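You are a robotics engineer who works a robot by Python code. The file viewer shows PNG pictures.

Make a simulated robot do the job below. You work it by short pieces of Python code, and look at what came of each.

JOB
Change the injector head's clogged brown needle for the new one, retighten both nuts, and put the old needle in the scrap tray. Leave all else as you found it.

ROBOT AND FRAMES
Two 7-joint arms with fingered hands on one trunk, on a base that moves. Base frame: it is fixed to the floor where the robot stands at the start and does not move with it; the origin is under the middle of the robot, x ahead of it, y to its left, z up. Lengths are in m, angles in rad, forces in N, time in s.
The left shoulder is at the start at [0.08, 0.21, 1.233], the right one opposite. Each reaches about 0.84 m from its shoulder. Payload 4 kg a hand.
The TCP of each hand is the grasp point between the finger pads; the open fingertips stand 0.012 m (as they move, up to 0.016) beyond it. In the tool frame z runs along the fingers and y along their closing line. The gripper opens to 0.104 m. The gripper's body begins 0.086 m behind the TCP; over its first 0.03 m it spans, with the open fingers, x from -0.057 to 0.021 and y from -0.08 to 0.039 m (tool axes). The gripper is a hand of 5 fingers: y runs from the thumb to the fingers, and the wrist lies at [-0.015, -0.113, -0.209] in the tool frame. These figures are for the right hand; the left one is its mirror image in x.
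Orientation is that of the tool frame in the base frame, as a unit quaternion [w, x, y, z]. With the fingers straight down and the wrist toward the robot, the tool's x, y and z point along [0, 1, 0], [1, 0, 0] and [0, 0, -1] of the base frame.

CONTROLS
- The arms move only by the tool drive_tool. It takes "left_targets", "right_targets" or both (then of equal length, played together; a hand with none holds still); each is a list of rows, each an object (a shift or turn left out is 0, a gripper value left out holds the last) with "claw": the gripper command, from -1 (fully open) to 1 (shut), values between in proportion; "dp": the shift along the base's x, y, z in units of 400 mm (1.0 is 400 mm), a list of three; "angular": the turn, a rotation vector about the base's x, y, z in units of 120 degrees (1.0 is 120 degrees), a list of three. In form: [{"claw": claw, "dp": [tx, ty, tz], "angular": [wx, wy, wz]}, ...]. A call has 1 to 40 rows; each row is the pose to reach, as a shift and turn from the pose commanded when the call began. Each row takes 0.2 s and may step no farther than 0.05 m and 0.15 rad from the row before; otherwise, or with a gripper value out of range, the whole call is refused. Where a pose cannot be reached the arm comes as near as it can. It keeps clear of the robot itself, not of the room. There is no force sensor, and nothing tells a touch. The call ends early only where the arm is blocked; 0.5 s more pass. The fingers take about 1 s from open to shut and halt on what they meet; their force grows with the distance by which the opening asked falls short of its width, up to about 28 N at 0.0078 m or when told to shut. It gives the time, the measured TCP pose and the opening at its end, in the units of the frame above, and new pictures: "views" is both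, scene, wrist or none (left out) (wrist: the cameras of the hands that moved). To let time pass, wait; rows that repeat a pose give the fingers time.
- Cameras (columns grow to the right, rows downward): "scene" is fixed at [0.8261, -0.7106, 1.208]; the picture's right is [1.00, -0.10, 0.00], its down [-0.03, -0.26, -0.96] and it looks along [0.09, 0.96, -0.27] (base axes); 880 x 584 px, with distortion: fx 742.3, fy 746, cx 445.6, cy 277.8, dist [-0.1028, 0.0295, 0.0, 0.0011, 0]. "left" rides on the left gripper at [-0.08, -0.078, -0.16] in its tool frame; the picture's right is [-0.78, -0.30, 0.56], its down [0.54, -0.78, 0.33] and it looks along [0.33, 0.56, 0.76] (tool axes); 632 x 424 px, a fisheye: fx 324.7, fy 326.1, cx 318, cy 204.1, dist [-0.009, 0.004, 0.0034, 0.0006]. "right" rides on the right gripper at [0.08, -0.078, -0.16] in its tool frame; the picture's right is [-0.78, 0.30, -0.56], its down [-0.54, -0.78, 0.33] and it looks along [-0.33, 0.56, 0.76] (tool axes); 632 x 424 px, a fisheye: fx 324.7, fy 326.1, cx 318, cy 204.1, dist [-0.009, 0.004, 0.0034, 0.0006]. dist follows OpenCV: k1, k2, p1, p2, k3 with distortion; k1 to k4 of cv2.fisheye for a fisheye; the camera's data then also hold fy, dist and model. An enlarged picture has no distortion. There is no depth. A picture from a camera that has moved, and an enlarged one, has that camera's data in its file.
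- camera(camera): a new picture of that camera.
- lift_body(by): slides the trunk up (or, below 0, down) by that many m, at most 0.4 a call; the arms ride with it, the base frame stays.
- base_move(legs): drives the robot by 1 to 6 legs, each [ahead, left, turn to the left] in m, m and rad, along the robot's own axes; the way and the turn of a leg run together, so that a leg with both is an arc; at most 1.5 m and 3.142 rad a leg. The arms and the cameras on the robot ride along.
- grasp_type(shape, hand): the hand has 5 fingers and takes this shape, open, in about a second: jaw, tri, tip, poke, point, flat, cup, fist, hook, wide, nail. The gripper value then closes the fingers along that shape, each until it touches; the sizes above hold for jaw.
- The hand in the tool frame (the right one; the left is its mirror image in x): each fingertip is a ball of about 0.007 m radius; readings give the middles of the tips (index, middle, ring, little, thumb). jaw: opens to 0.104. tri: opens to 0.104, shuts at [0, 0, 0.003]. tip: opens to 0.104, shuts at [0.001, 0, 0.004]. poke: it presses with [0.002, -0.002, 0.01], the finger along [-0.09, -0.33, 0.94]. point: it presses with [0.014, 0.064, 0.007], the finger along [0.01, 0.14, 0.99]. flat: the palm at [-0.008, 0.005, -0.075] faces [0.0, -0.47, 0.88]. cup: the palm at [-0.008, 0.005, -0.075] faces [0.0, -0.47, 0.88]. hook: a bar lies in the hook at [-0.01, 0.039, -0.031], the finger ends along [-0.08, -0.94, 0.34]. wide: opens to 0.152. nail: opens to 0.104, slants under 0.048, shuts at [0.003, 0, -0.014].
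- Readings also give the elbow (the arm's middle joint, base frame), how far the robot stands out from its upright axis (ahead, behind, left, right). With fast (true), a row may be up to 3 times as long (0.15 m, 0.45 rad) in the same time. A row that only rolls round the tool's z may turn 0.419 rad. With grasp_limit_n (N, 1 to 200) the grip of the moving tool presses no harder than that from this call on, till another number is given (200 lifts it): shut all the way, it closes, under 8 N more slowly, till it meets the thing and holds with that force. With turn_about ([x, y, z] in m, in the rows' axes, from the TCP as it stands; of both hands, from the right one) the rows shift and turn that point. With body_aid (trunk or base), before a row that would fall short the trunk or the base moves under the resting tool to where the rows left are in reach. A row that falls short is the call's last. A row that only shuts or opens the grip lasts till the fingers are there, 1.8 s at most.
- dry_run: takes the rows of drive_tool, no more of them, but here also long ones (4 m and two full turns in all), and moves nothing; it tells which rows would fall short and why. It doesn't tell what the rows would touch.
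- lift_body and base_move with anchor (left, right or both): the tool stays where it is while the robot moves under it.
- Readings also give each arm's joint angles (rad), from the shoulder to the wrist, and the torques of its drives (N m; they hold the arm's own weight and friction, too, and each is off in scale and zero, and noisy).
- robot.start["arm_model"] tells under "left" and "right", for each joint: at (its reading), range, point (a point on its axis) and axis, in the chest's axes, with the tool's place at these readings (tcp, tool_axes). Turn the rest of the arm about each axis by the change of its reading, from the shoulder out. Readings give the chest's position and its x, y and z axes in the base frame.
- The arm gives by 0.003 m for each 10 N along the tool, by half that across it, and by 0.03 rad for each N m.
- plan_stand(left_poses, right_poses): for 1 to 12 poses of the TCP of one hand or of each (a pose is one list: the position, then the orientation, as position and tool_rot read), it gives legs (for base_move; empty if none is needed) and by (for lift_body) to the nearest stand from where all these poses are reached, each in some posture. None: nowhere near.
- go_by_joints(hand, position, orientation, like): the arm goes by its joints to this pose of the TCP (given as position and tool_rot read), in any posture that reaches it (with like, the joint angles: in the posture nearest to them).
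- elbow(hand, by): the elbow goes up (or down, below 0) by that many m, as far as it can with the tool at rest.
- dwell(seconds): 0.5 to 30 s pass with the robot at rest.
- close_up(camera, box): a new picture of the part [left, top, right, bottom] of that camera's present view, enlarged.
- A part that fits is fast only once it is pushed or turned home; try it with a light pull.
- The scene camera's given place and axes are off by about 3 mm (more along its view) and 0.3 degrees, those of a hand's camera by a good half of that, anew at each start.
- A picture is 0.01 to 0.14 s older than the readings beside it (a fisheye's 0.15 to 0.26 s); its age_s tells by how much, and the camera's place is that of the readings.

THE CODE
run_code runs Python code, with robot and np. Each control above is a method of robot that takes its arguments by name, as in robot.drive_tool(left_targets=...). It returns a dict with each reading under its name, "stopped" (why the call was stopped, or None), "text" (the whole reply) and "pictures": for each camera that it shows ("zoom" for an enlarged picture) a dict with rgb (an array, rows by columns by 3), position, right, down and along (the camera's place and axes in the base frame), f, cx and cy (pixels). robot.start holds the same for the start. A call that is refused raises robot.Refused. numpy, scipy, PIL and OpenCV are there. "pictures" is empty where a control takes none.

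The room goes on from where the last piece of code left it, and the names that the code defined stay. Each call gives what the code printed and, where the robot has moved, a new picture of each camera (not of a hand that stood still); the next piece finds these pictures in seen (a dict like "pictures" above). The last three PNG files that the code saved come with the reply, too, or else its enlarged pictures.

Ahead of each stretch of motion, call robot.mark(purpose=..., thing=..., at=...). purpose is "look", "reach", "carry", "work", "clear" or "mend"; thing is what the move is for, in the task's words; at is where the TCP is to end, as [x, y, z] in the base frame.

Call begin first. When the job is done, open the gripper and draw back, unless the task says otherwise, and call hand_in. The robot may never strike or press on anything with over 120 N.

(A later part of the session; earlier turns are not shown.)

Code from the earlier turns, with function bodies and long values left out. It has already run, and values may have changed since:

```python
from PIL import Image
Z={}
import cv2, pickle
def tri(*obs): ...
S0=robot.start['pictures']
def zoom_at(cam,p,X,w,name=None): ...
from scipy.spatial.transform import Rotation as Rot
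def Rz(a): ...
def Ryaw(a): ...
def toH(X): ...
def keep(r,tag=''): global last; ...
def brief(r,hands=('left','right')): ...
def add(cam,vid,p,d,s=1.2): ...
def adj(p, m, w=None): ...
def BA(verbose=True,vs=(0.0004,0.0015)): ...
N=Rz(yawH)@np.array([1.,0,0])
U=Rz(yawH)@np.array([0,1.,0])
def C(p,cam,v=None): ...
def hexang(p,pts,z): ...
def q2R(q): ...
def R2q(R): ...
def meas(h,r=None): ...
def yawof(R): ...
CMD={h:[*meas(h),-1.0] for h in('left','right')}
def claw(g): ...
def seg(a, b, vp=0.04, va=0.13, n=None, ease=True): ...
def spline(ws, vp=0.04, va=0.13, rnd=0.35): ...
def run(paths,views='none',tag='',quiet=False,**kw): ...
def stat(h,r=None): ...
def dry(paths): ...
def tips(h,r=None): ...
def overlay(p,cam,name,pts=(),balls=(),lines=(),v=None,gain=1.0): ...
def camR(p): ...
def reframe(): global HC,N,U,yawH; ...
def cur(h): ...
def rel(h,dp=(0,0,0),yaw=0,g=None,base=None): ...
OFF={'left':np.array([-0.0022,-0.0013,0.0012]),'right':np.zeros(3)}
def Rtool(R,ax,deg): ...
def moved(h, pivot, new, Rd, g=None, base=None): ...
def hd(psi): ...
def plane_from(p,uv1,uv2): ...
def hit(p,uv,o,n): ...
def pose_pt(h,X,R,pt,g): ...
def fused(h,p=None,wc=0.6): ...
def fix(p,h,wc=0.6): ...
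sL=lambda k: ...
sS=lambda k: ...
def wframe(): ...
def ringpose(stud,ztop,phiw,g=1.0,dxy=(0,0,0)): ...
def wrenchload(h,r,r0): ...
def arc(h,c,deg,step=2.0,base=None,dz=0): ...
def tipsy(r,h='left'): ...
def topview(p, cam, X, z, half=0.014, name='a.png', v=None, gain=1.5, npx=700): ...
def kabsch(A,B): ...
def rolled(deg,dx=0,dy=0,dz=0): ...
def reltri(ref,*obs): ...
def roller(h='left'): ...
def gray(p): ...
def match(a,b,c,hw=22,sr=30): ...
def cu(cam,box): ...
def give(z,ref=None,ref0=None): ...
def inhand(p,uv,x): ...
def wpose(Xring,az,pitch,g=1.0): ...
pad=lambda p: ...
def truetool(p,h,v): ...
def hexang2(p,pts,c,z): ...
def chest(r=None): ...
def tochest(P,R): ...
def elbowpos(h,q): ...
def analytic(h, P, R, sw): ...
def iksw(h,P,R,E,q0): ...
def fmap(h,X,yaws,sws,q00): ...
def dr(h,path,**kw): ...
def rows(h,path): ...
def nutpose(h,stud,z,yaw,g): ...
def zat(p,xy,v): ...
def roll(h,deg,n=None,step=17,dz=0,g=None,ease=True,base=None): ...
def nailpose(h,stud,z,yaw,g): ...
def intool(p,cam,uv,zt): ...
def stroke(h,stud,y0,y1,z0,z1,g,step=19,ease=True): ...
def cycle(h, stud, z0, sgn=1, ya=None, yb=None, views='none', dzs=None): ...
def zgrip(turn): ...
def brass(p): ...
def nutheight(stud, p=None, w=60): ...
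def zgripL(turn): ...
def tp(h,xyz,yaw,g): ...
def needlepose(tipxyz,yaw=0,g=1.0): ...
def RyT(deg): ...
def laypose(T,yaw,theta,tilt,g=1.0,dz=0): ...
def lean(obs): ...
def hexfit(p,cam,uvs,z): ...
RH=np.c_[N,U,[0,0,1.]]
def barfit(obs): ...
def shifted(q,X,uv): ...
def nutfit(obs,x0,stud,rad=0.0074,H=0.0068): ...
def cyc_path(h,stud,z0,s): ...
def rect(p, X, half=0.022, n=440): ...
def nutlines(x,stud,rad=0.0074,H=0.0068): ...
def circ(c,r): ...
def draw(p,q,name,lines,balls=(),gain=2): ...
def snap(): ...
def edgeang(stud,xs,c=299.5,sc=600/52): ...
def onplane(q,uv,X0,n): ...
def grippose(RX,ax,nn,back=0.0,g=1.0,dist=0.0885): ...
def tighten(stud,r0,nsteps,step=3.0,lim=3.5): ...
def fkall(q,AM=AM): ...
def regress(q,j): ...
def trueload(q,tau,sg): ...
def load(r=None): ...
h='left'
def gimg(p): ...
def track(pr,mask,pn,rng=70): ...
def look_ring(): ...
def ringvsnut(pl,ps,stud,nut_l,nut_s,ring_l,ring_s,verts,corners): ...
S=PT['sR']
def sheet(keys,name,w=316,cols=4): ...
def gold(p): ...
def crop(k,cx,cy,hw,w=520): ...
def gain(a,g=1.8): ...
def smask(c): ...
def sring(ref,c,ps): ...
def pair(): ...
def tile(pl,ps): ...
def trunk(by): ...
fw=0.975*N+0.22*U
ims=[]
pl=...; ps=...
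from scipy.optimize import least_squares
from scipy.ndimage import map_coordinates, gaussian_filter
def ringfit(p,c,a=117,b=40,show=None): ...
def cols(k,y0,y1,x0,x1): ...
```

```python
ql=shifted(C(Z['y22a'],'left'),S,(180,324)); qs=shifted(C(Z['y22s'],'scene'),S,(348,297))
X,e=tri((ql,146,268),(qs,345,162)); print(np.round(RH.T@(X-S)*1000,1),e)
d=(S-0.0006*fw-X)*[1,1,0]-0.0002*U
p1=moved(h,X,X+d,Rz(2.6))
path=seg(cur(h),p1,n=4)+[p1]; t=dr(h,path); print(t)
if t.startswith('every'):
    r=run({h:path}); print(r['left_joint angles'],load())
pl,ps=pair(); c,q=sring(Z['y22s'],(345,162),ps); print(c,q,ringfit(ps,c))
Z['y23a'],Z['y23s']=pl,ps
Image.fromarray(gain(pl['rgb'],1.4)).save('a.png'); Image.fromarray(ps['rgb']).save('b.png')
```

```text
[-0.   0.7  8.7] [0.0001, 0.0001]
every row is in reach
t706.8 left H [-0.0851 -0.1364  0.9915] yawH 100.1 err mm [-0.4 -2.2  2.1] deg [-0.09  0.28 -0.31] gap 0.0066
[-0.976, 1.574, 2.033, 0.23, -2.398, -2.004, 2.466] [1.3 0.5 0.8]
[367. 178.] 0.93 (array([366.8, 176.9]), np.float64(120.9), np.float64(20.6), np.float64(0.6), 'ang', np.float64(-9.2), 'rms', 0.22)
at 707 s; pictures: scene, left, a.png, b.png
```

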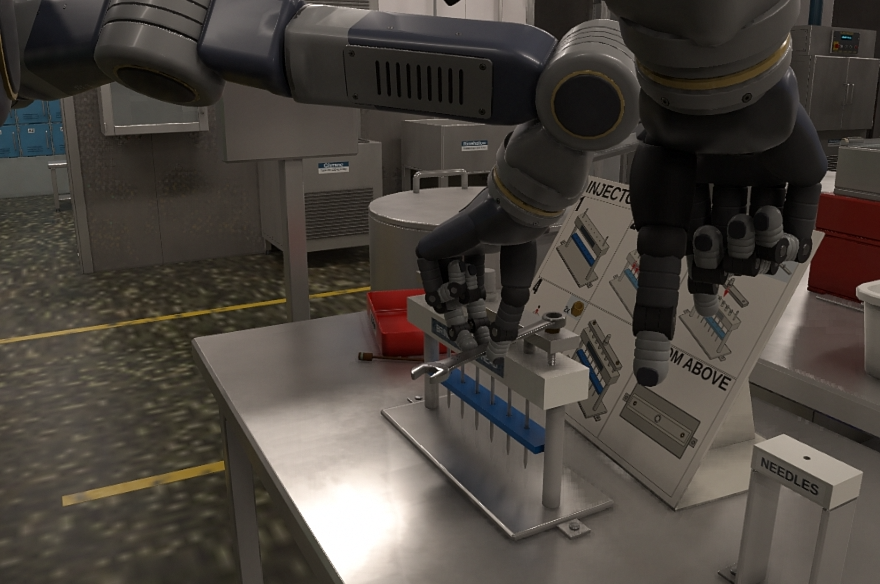

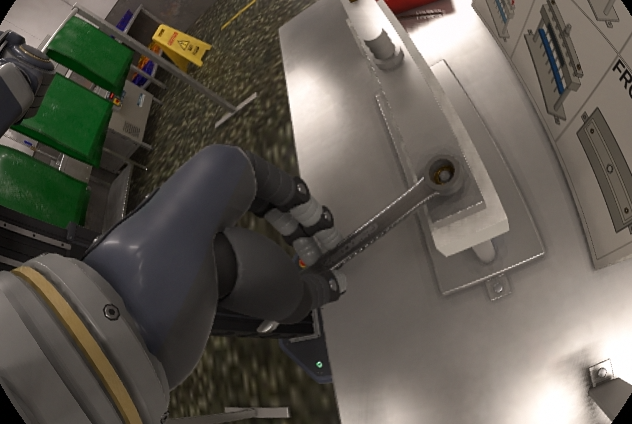

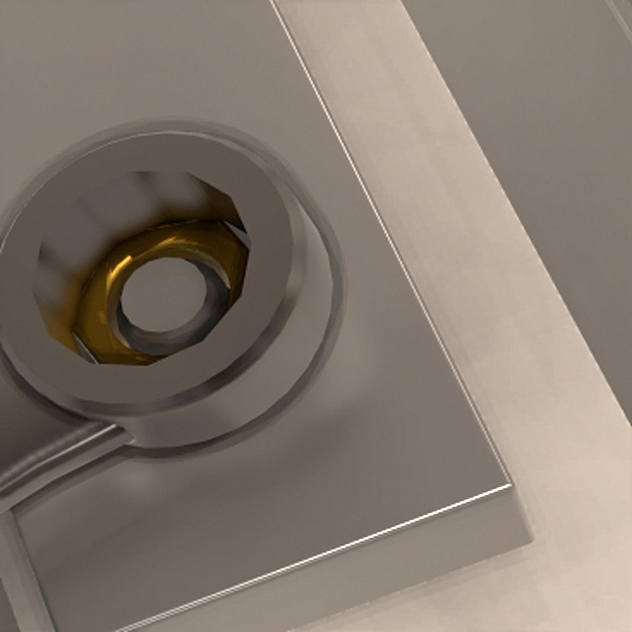

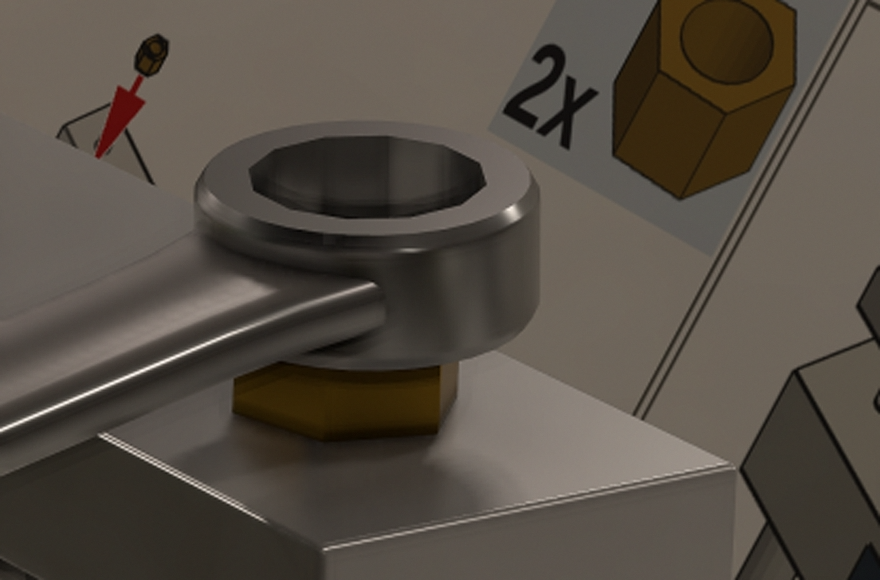

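```python
ql=shifted(C(Z['y23a'],'left'),S,(163,295)); qs=shifted(C(Z['y23s'],'scene'),S,(348,297))
X,e=tri((ql,143,268),(qs,367,177)); print(np.round(RH.T@(X-S)*1000,1),e)
d=(S-0.0006*fw-0.0002*U-X)*[1,1,0]; print(np.round(RH.T@d*1000,1)); dn=d/np.linalg.norm(d)
ims=[]; ref,cref=Z['y23s'],(367,177)
for k,(a,dz) in enumerate([(.001,-.0015),(.0005,0),(.0004,0),(.0004,0),(.0004,0)]):
    p1=moved(h,S,S+a*dn+[0,0,dz],np.eye(3)); r=run({h:seg(cur(h),p1,n=2,ease=False)+[p1]},quiet=True)
    pl,ps=pair(); c,q=sring(ref,cref,ps); print(k,r['time'],c,q,load(),toH(meas(h)[0]))
    ims.append(tile(pl,ps))
    if c[1]>195 or c[0]<349: break
print(ringfit(ps,c))
Z['y24a'],Z['y24s']=pl,ps
Image.fromarray(np.vstack(ims)).save('a.png'); Image.fromarray(gain(pl['rgb'],1.4)).save('b.png'); Image.fromarray(ps['rgb']).save('c.png')
```

```text
[ 0.  -1.7  8.4] [0.0001, 0.0001]
[-0.6  1.3  0. ]
0 709.8 [359. 170.] 0.91 [1.1 0.3 0.4] [-0.0847 -0.1357  0.9905]
1 710.9 [341. 174.] 0.86 [0.9 0.2 0.4] [-0.0857 -0.1348  0.9897]
(array([342.2, 174.6]), np.float64(120.6), np.float64(20.6), np.float64(-1.0), 'ang', np.float64(-10.2), 'rms', 0.24)
at 711 s; pictures: scene, a.png, b.png, c.png
```

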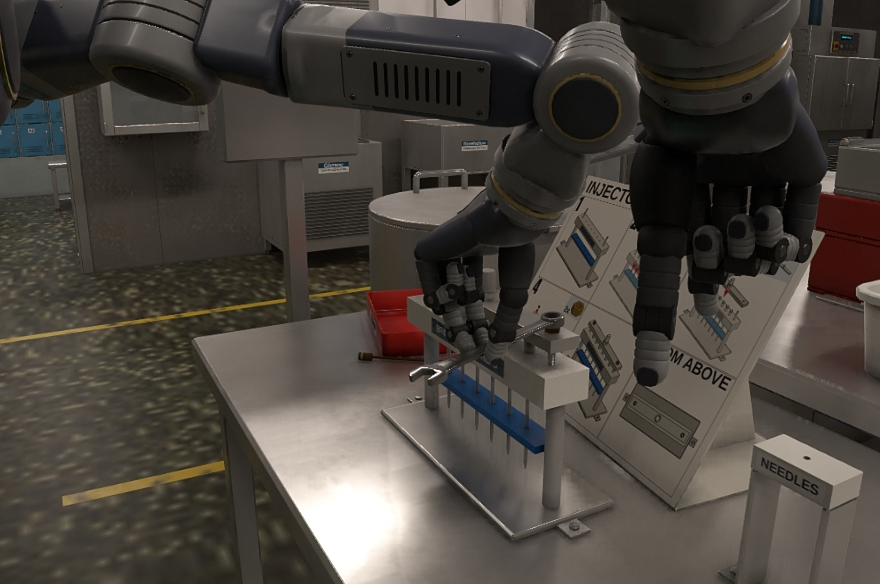

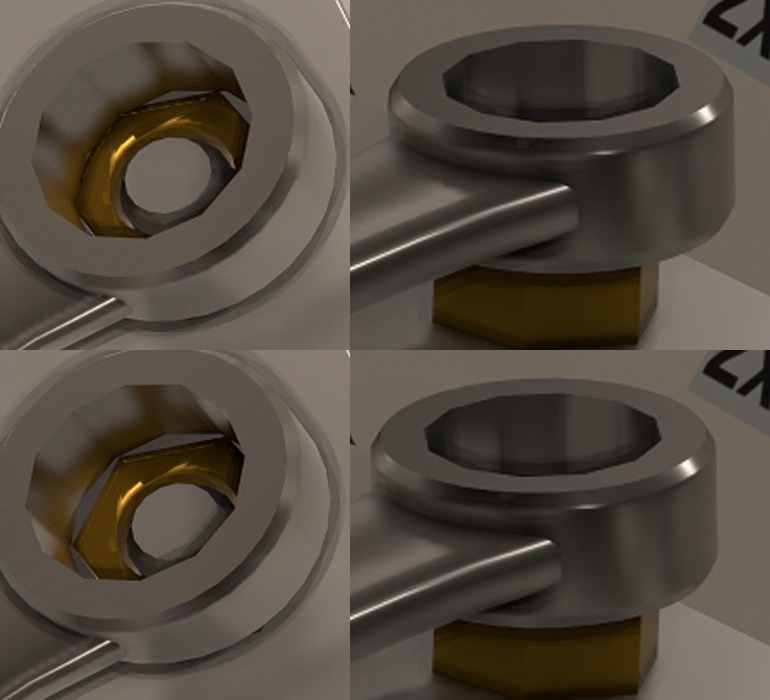

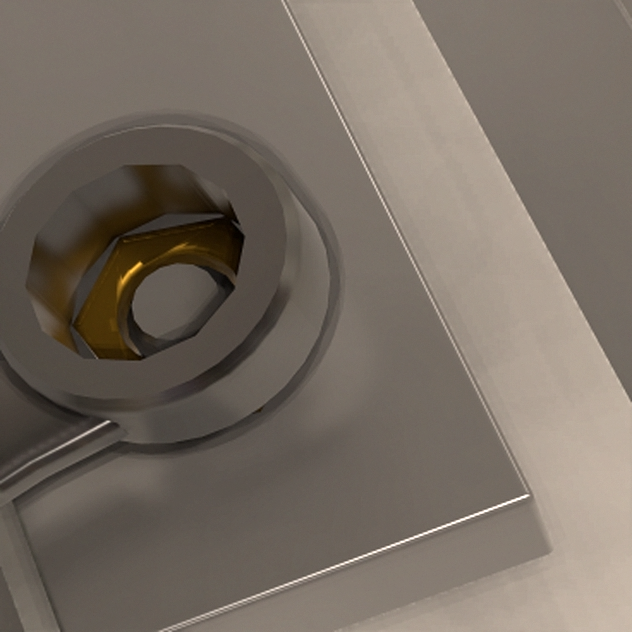

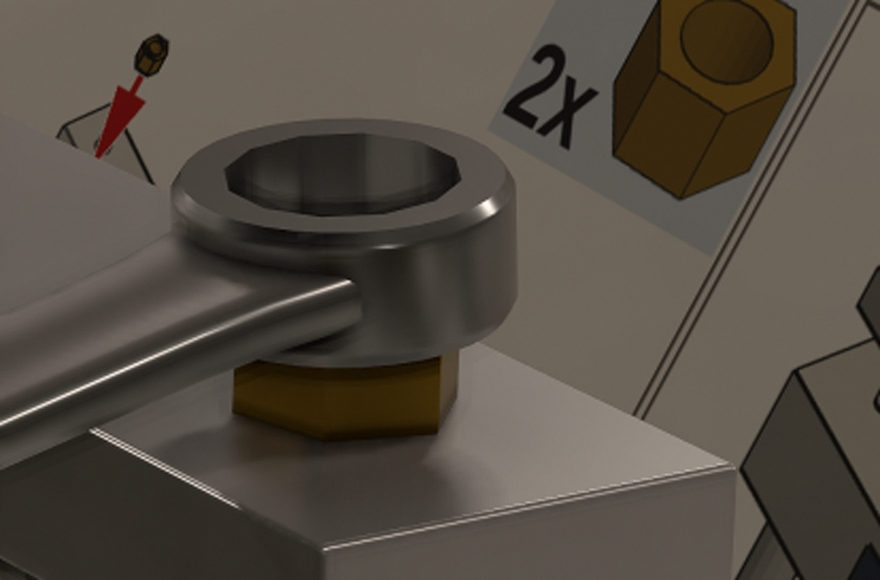

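```python
ims=[]; ref,cref=Z['y24s'],(342,175)
for k,(kind,a) in enumerate([('z',-.0015),('n',.0004),('z',-.001),('n',.0003)]):
    if kind=='n':
        p1=moved(h,S,S+a*fw,np.eye(3)); r=run({h:[p1,p1]},quiet=True)
    else: r=trunk(a)
    pl,ps=pair(); c,q=sring(ref,cref,ps); print(k,kind,r['time'],c,q,load(),toH(meas(h)[0]))
    ims.append(tile(pl,ps))
    if c[1]>190 or c[1]<169 or c[0]>356: break
print(ringfit(ps,c))
Z['y25a'],Z['y25s']=pl,ps
Image.fromarray(np.vstack(ims)).save('a.png'); Image.fromarray(gain(pl['rgb'],1.4)).save('b.png'); Image.fromarray(ps['rgb']).save('c.png')
```

```text
0 z 713.9 [338. 165.] 0.93 [0.8 0.4 0.5] [-0.0855 -0.1335  0.989 ]
(array([337.8, 163.3]), np.float64(120.6), np.float64(21.6), np.float64(-1.3), 'ang', np.float64(-9.5), 'rms', 0.22)
at 714 s; pictures: scene, a.png, b.png, c.png
```

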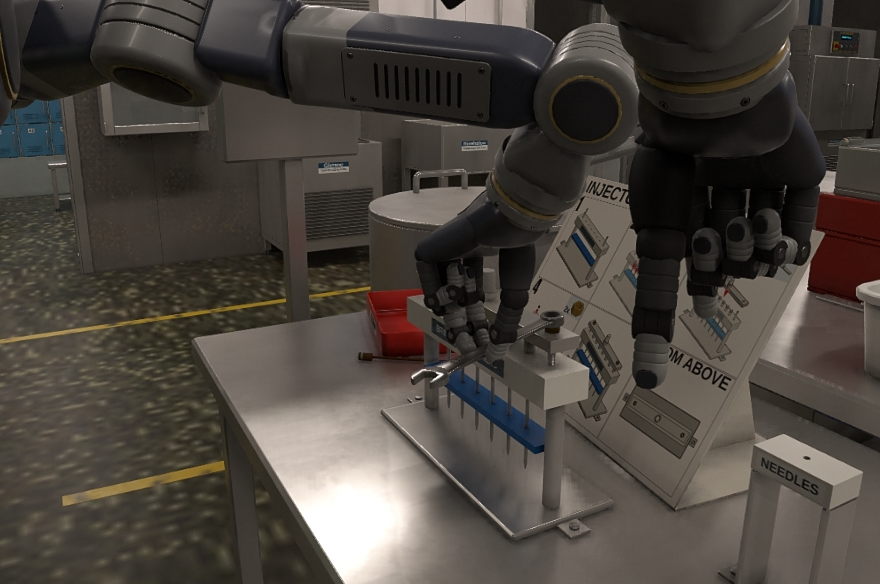

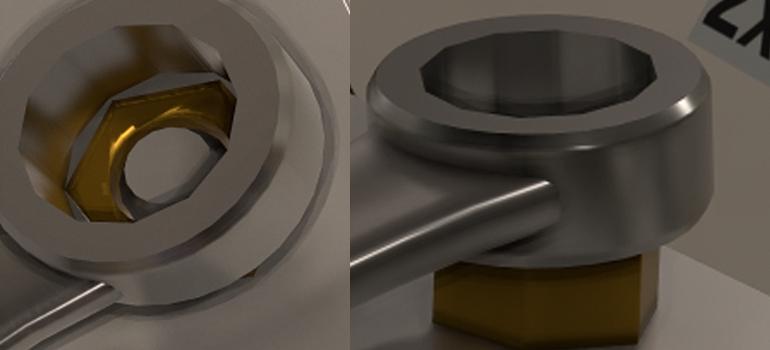

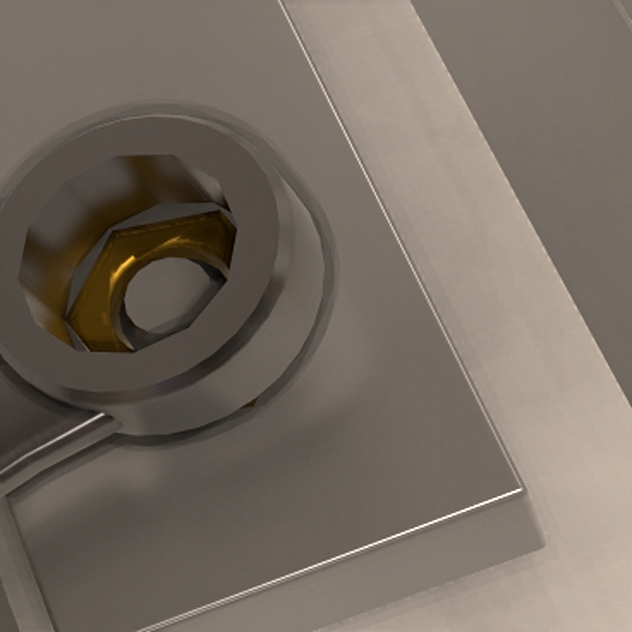

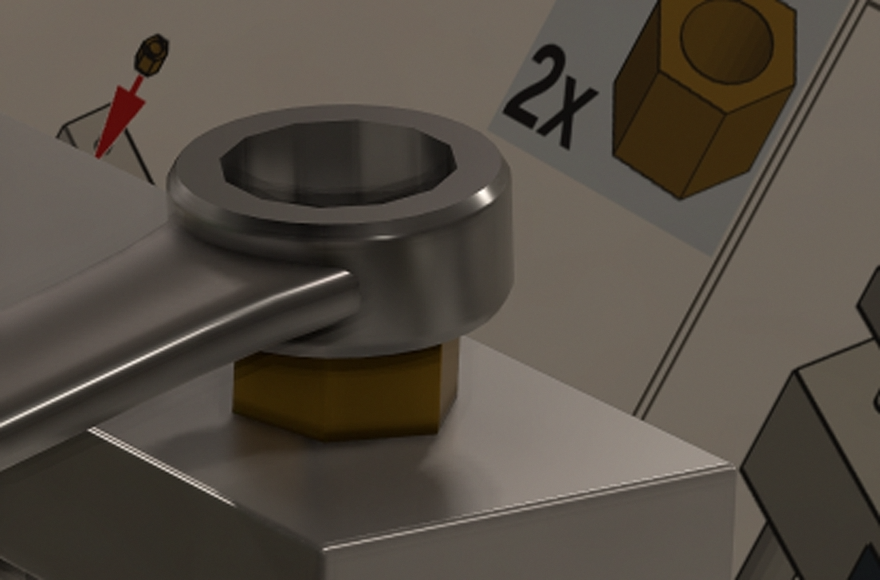

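```python
import time
ims=[]
for k in range(8):
    ps=zoom_at('scene',S0['scene'],S+[0,0,.004],60); c,q=sring(Z['y25s'],(338,163),ps); print(c,q)
    time.sleep(0.15)
Z['y26s']=ps
P,R=meas(h)
Z['y26w']=zoom_at('scene',S0['scene'],P+[0.01,0,0.005],170,'a.png')
Z['y26g']=cu('left',[280,210,380,310]); Image.fromarray(gain(Z['y26g']['rgb'],1.8)).save('b.png')
Z['y26g2']=zoom_at('scene',S0['scene'],P,70,'c.png')
print(last['left_fingertips'])
```

```text
[336. 166.] 0.96
[336. 166.] 0.96
[336. 166.] 0.96
[336. 166.] 0.96
[336. 166.] 0.96
[336. 166.] 0.96
[336. 166.] 0.96
[333. 166.] 0.97
[[-0.009, 0.0102, 0.0036], [0.0075, 0.0097, 0.0043], [0.025, -0.0039, -0.0668], [0.0366, -0.0055, -0.0706], [-0.0002, -0.012, 0.0047]]
at 720 s; pictures: a.png, b.png, c.png
```

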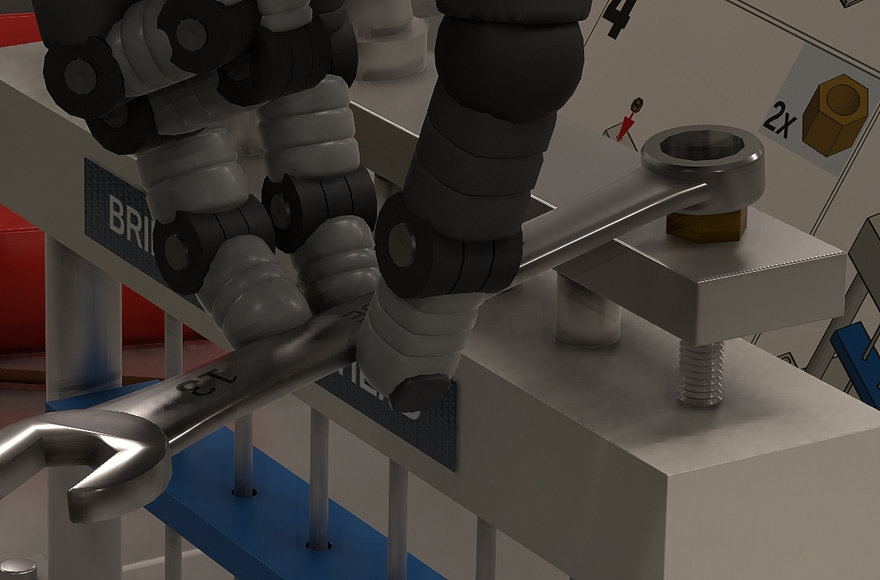

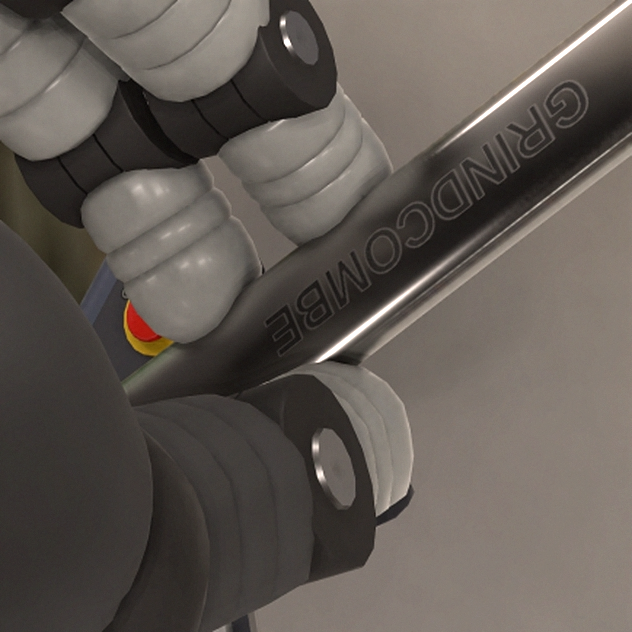

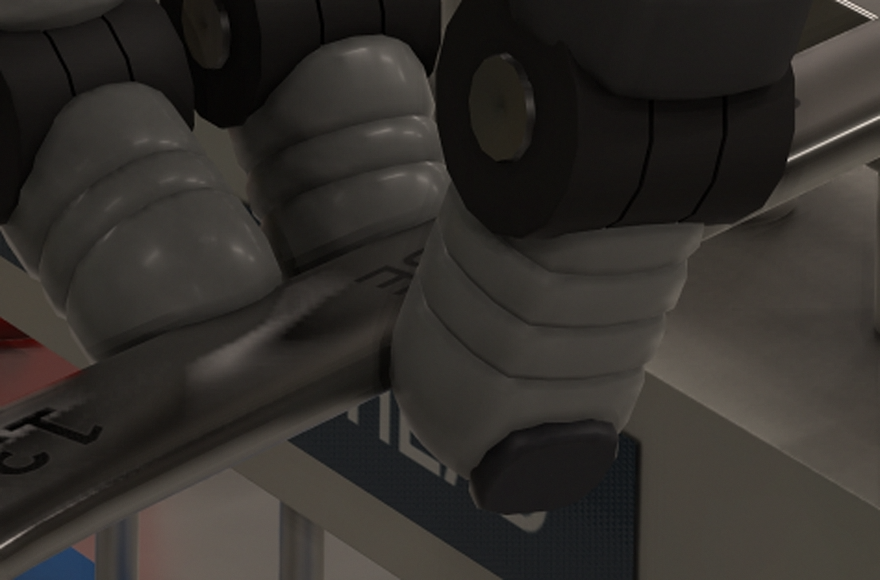

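```python
robot.mark(purpose='mend',thing='wrench ring that will not seat on the right nut: make room to level it',at=[float(x) for x in CMD[h][0]+[0,0,.012]])
r=trunk(0.012); stat(h)
P0,R0=meas(h); Pr0,Rr0=meas('right')
r=keep(robot.base_move(legs=[[0,-0.08,0]],anchor='left'))
print(r['stopped']); stat(h); print(r['robot x, y, heading'],r['chest position'],r['left_joint angles'],r['left_fingertips'],toH(np.array(r['left_elbow'])))
P,R=meas(h); print('shift',np.round((P-P0)*1000,1))
pl,ps=pair(); Z['y27a'],Z['y27s']=pl,ps
Image.fromarray(gain(pl['rgb'],1.4)).save('a.png'); Image.fromarray(ps['rgb']).save('b.png')
```

```text
t720.6 left H [-0.0855 -0.1327  1.0003] yawH 100.1 err mm [-1.1  0.1  1.9] deg [-0.09  0.28 -0.31] gap 0.0082
None
t723.6 left H [-0.0867 -0.1341  1.0003] yawH 100.2 err mm [-1.7 -1.7  1.9] deg [ 0.29 -0.2  -0.17] gap 0.0082
[0.4666, -0.2284, 0.368] [0.4703, -0.2284, 1.2365] [-1.117, 1.67, 2.028, 0.653, -2.48, -1.817, 2.278] [[-0.009, 0.0102, 0.0036], [0.009, 0.01, 0.0029], [0.025, -0.0039, -0.0668], [0.0366, -0.0055, -0.0706], [0.0007, -0.0128, 0.0022]] [-0.3401 -0.1083  1.2776]
shift [-0.6 -1.8  0. ]
at 724 s; pictures: scene, right, left, a.png, b.png
```

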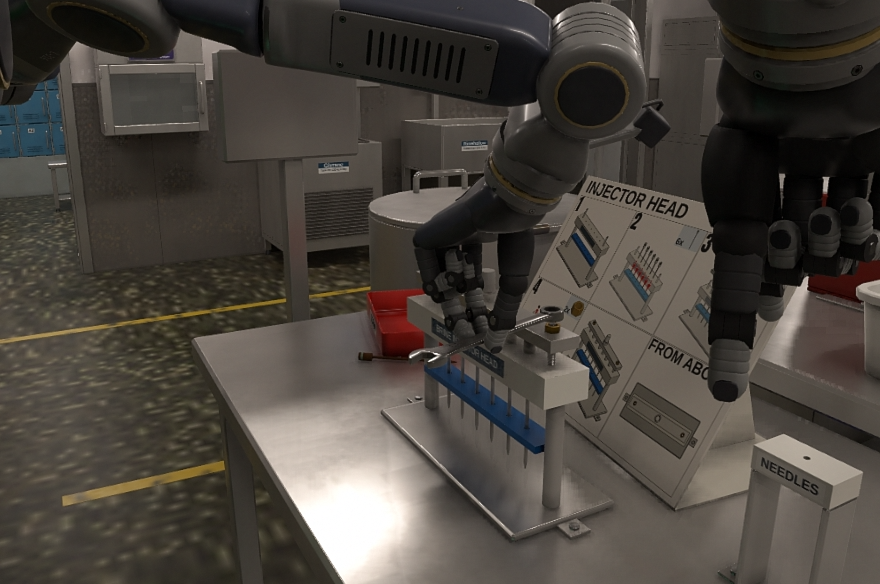

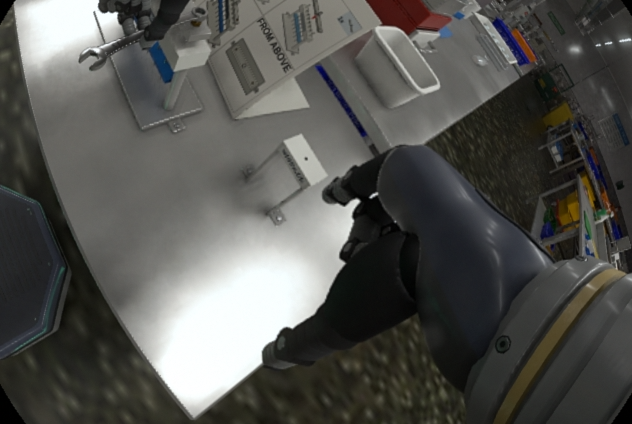

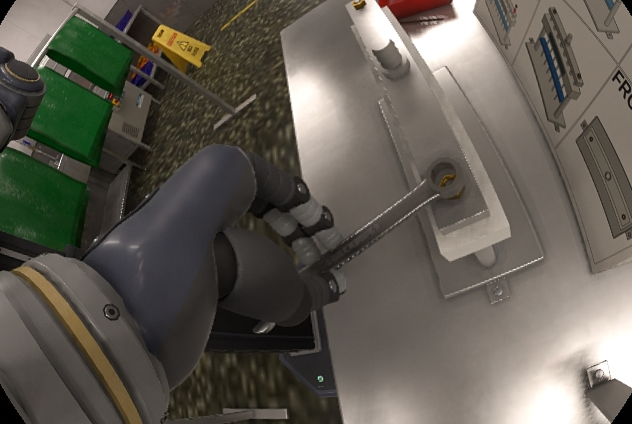

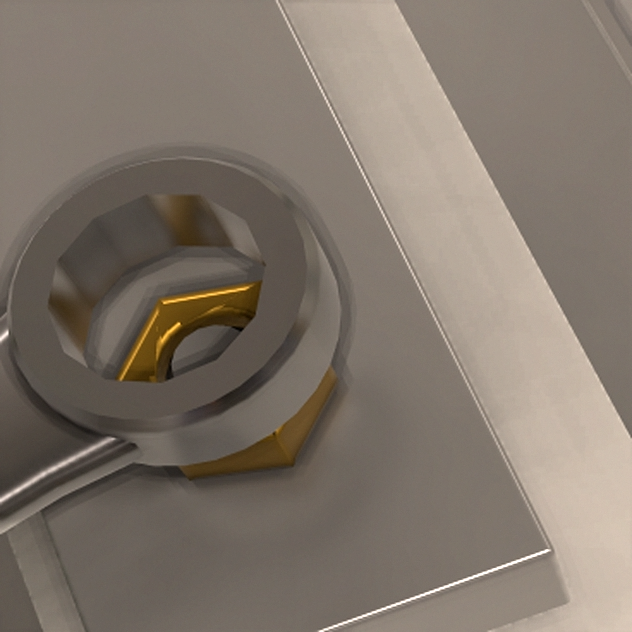

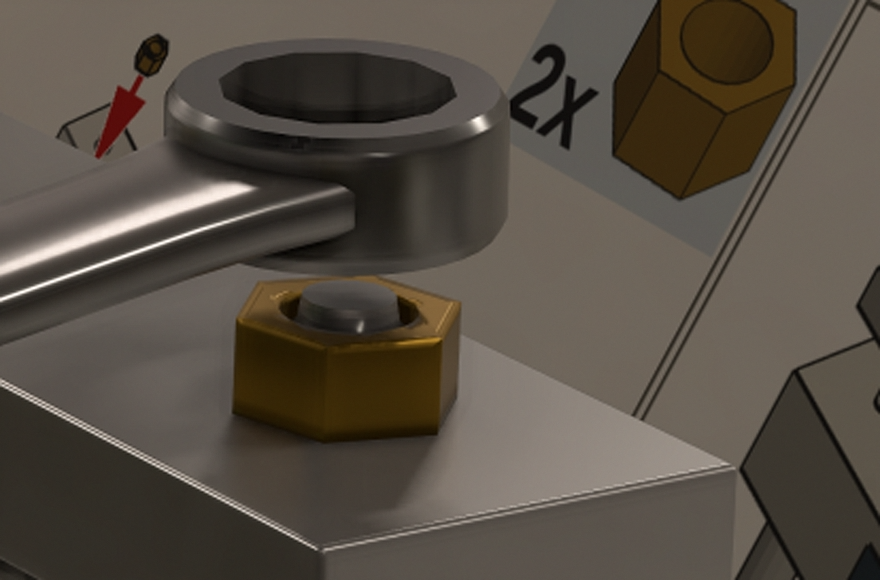

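```python
Pr,Rr=meas('right'); CMD['right']=[Pr-OFF['right'],Rr,-1.0]
rf=ringfit(Z['y27s'],(339,87)); print(rf)
ql=shifted(C(Z['y27a'],'left'),S,(214,355)); qs=shifted(C(Z['y27s'],'scene'),S,(348.5,297))
X,e=tri((ql,158,288),(qs,*rf[0])); print(np.round(RH.T@(X-S)*1000,1),e)
d=(S-X)*[1,1,0]
tw=float(np.clip(-8.6-(rf[5]+0.5*(1.9-rf[3])),-2,2)); print('twist fix',tw)
b=moved(h,X,X+d-[0,0,.006],Rz(tw))
xh=b[1][:,0]*[1,1,0]; xh/=np.linalg.norm(xh); gpt=b[0]+OFF[h]+b[1]@np.array([0,0,.0033])
p1=moved(h,gpt,gpt,Rot.from_rotvec(np.radians(2.8)*np.cross(xh,[0,0,1.])).as_matrix(),base=b)
path=seg(cur(h),p1,n=6)+[p1]; t=dr(h,path+arc(h,S,-55,step=2,base=p1)); print(t)
if t.startswith('every'):
    robot.mark(purpose='work',thing='seat the wrench ring on the right nut',at=[float(x) for x in p1[0]])
    r=run({h:path}); print(r['left_joint angles'],load())
pl,ps=pair(); c,q=sring(Z['y22s'],(345,162),ps); print(c,q,ringfit(ps,c))
Z['y28a'],Z['y28s']=pl,ps
Image.fromarray(gain(pl['rgb'],1.4)).save('a.png'); Image.fromarray(ps['rgb']).save('b.png')
```

```text
(array([337. ,  87.6]), np.float64(120.9), np.float64(17.7), np.float64(1.5), 'ang', np.float64(-8.4), 'rms', 0.24)
[-1.   0.1 13.9] [0.0003, 0.0003]
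twist fix -0.3999999999999986
every row is in reach
t727.4 left H [-0.0842 -0.1338  0.9952] yawH 99.7 err mm [-0.3 -1.2  2.9] deg [ 0.57 -0.42 -0.25] gap 0.0083
[-1.08, 1.653, 2.037, 0.609, -2.464, -1.84, 2.257] [0.8 0.2 0.8]
[392. 176.] 0.79 (array([390. , 177.7]), np.float64(121.0), np.float64(18.5), np.float64(1.5), 'ang', np.float64(-10.6), 'rms', 0.26)
at 728 s; pictures: scene, left, a.png, b.png
```

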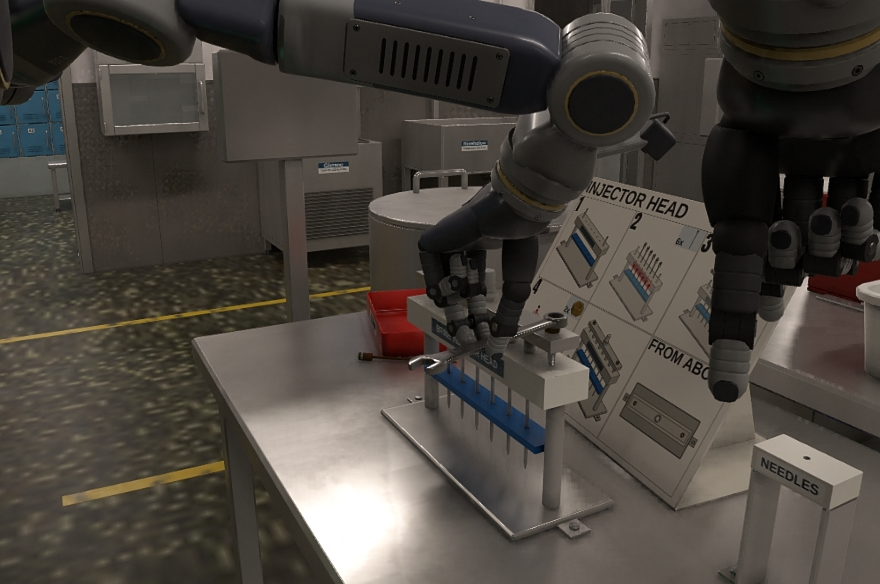

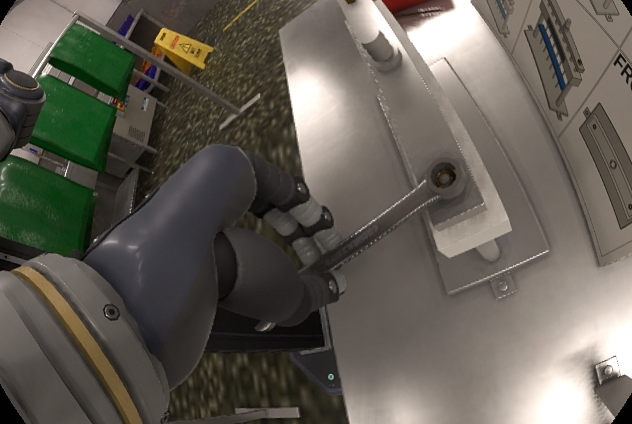

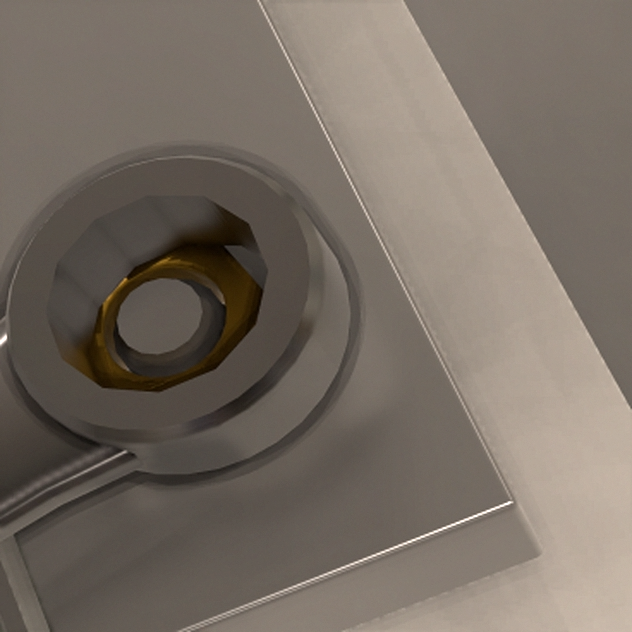

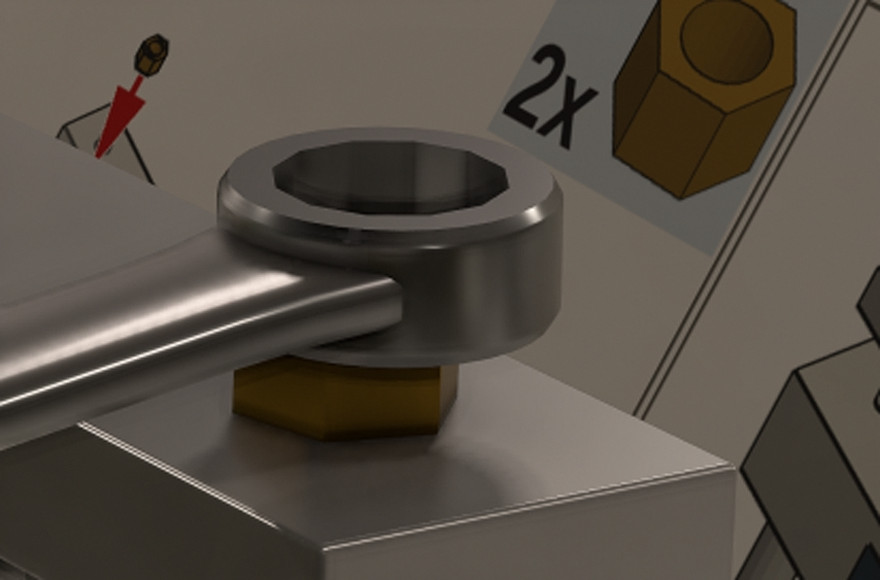

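```python
def lmask(c):
    m=np.zeros((632,632),'uint8'); c=(int(c[0]),int(c[1])); cv2.ellipse(m,c,(156,136),-25,0,360,1,-1); cv2.ellipse(m,(c[0]+3,c[1]+10),(100,76),-25,0,360,0,-1); return m
mBG=np.zeros((632,632),'uint8'); mBG[440:600,380:580]=1
REF=dict(l=Z['y28a'],ring=np.array([158,292.]),stud=np.array([160,316.]),s=Z['y28s'],c=(390,178))
def measure():
    pl,ps=pair(); c,q=sring(REF['s'],REF['c'],ps); rf=ringfit(ps,c)
    dl,q1=track(REF['l'],lmask(REF['ring']),pl); db,q2=track(REF['l'],mBG,pl)
    # the bar corner turns about the nut as the hand yaws
    ql=shifted(C(pl,'left'),S,REF['stud']+db); qs=shifted(C(ps,'scene'),S,(348.5,297))
    X,e=tri((ql,*(REF['ring']+dl)),(qs,*rf[0]))
    print('scene',rf[0],'tilt',rf[2],rf[3],'ang',rf[5],'left',REF['ring']+dl,REF['stud']+db,q,q1,q2,'off',np.round(RH.T@(X-S)*1000,2),e)
    return pl,ps,X,rf
ql=shifted(C(Z['y28a'],'left'),S,(160,316)); qs=shifted(C(Z['y28s'],'scene'),S,(348.5,297))
X,e=tri((ql,158,292),(qs,390,177.7)); print(np.round(RH.T@(X-S)*1000,1),e)
d=(S-X)*[1,1,0]
p1=moved(h,X,X+0.75*d,Rz(1.6)); r=run({h:seg(cur(h),p1,n=4)+[p1]},quiet=True)
pl,ps,X,rf=measure()
Z['y29a'],Z['y29s']=pl,ps
Image.fromarray(gain(pl['rgb'],1.4)).save('a.png'); Image.fromarray(ps['rgb']).save('b.png')
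```

```text
[ 1.3 -2.3  8.3] [0.0001, 0.0001]
scene [334.9 166.5] tilt 18.5 1.8 ang -8.6 left [150. 279.] [191. 341.] 0.96 0.55 0.87 off [-0.02  1.76  8.13] [0.0001, 0.0001]
at 731 s; pictures: scene, a.png, b.png
```

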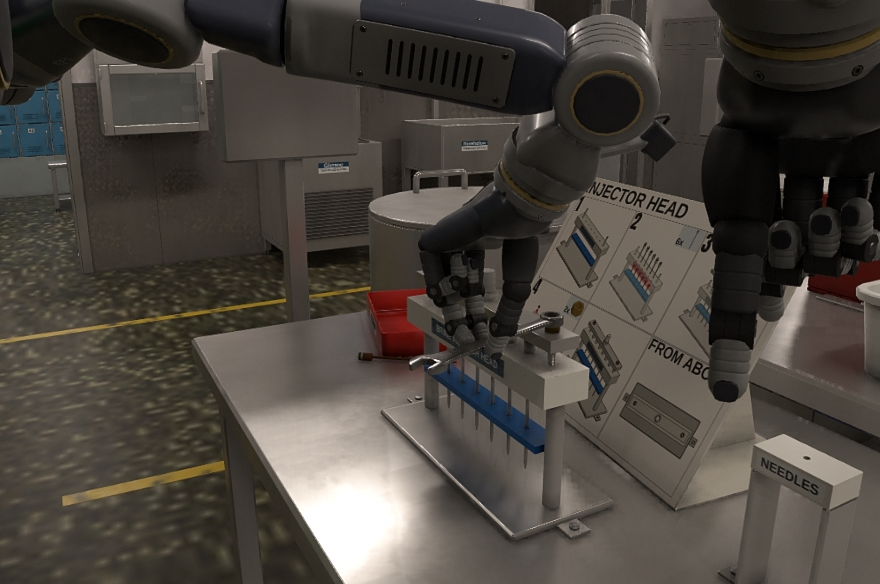

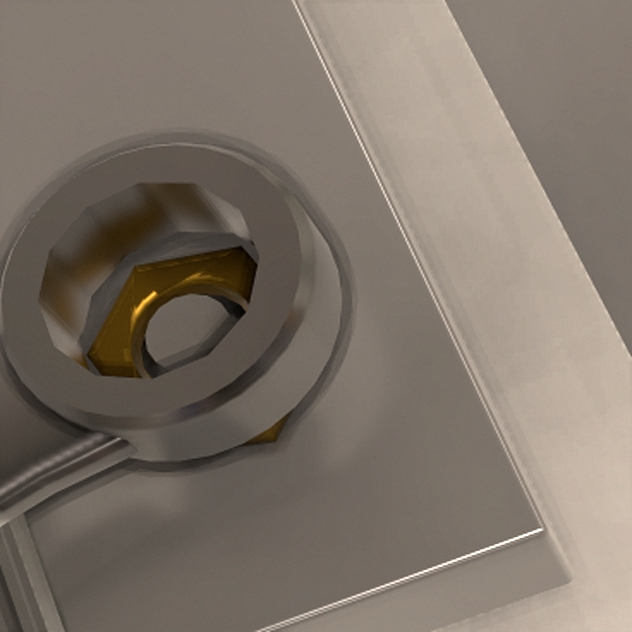

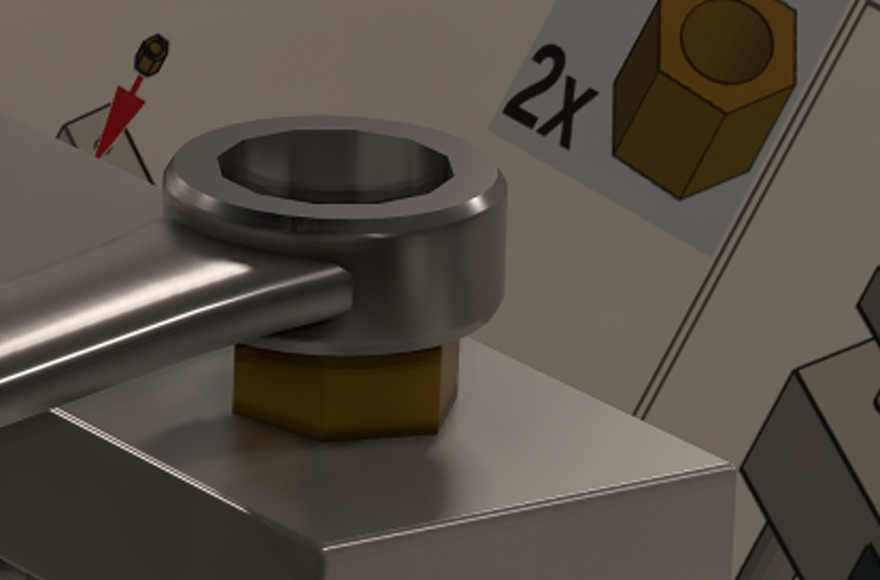

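```python
REF=dict(l=Z['y29a'],ring=np.array([150,280.]),stud=np.array([189,332.]),s=Z['y29s'],c=(335,166))
mBG=np.zeros((632,632),'uint8'); mBG[470:610,400:600]=1
pl,ps,X,rf=measure(); ims=[]
for k in range(6):
    d=(S+0.0001*N-X)*[1,1,0]; L=np.linalg.norm(d); d=d/L*np.clip(L*0.7,0.0003,0.0006)
    p1=moved(h,S,S+d,np.eye(3)); r=run({h:seg(cur(h),p1,n=2,ease=False)+[p1]},quiet=True)
    print(k,r['time'],np.round(RH.T@d*1000,2)[:2],end=' ')
    pl,ps,X,rf=measure(); ims.append(tile(pl,ps))
    if rf[0][1]>183: break
Z['y30a'],Z['y30s']=pl,ps
while len(ims)%2: ims.append(ims[0]*0)
Image.fromarray(np.vstack([np.hstack(ims[i:i+2]) for i in range(0,len(ims),2)])).save('a.png'); Image.fromarray(gain(pl['rgb'],1.4)).save('b.png'); Image.fromarray(ps['rgb']).save('c.png')
```

```text
scene [332.5 166.5] tilt 18.5 1.8 ang -8.7 left [149. 278.] [192. 338.] 1.0 0.89 0.99 off [-0.21  1.69  8.16] [0.0001, 0.0001]
0 734.2 [ 0.11 -0.59] scene [340.  174.5] tilt 18.4 2.0 ang -8.1 left [142. 270.] [192. 322.] 0.99 0.74 0.99 off [-0.58  1.02  8.09] [0.0003, 0.0003]
1 735.6 [ 0.33 -0.5 ] scene [340.1 174.4] tilt 18.4 2.0 ang -8.2 left [145. 272.] [184. 314.] 0.99 0.75 0.99 off [-0.5   0.38  8.01] [0.0002, 0.0002]
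2 736.8 [ 0.42 -0.27] scene [354.1 170.8] tilt 18.4 2.2 ang -7.8 left [146. 276.] [172. 320.] 0.98 0.78 0.99 off [0.38 0.06 8.19] [0.0002, 0.0002]
3 738.1 [-0.29 -0.06] scene [349.1 169.2] tilt 18.0 1.2 ang -8.5 left [146. 274.] [172. 319.] 0.95 0.8 0.99 off [0.3  0.26 8.18] [0.0004, 0.0004]
4 739.5 [-0.18 -0.24] scene [349.4 172.1] tilt 18.5 2.1 ang -8.0 left [133. 266.] [171. 319.] 0.99 0.89 0.99 off [0.13 0.79 8.13] [0.0002, 0.0002]
5 740.8 [-0.02 -0.56] scene [347.8 177.7] tilt 18.6 2.4 ang -8.1 left [143. 278.] [176. 311.] 0.97 0.65 0.99 off [-0.4  -0.42  7.97] [0.0003, 0.0003]
at 741 s; pictures: scene, a.png, b.png, c.png
```

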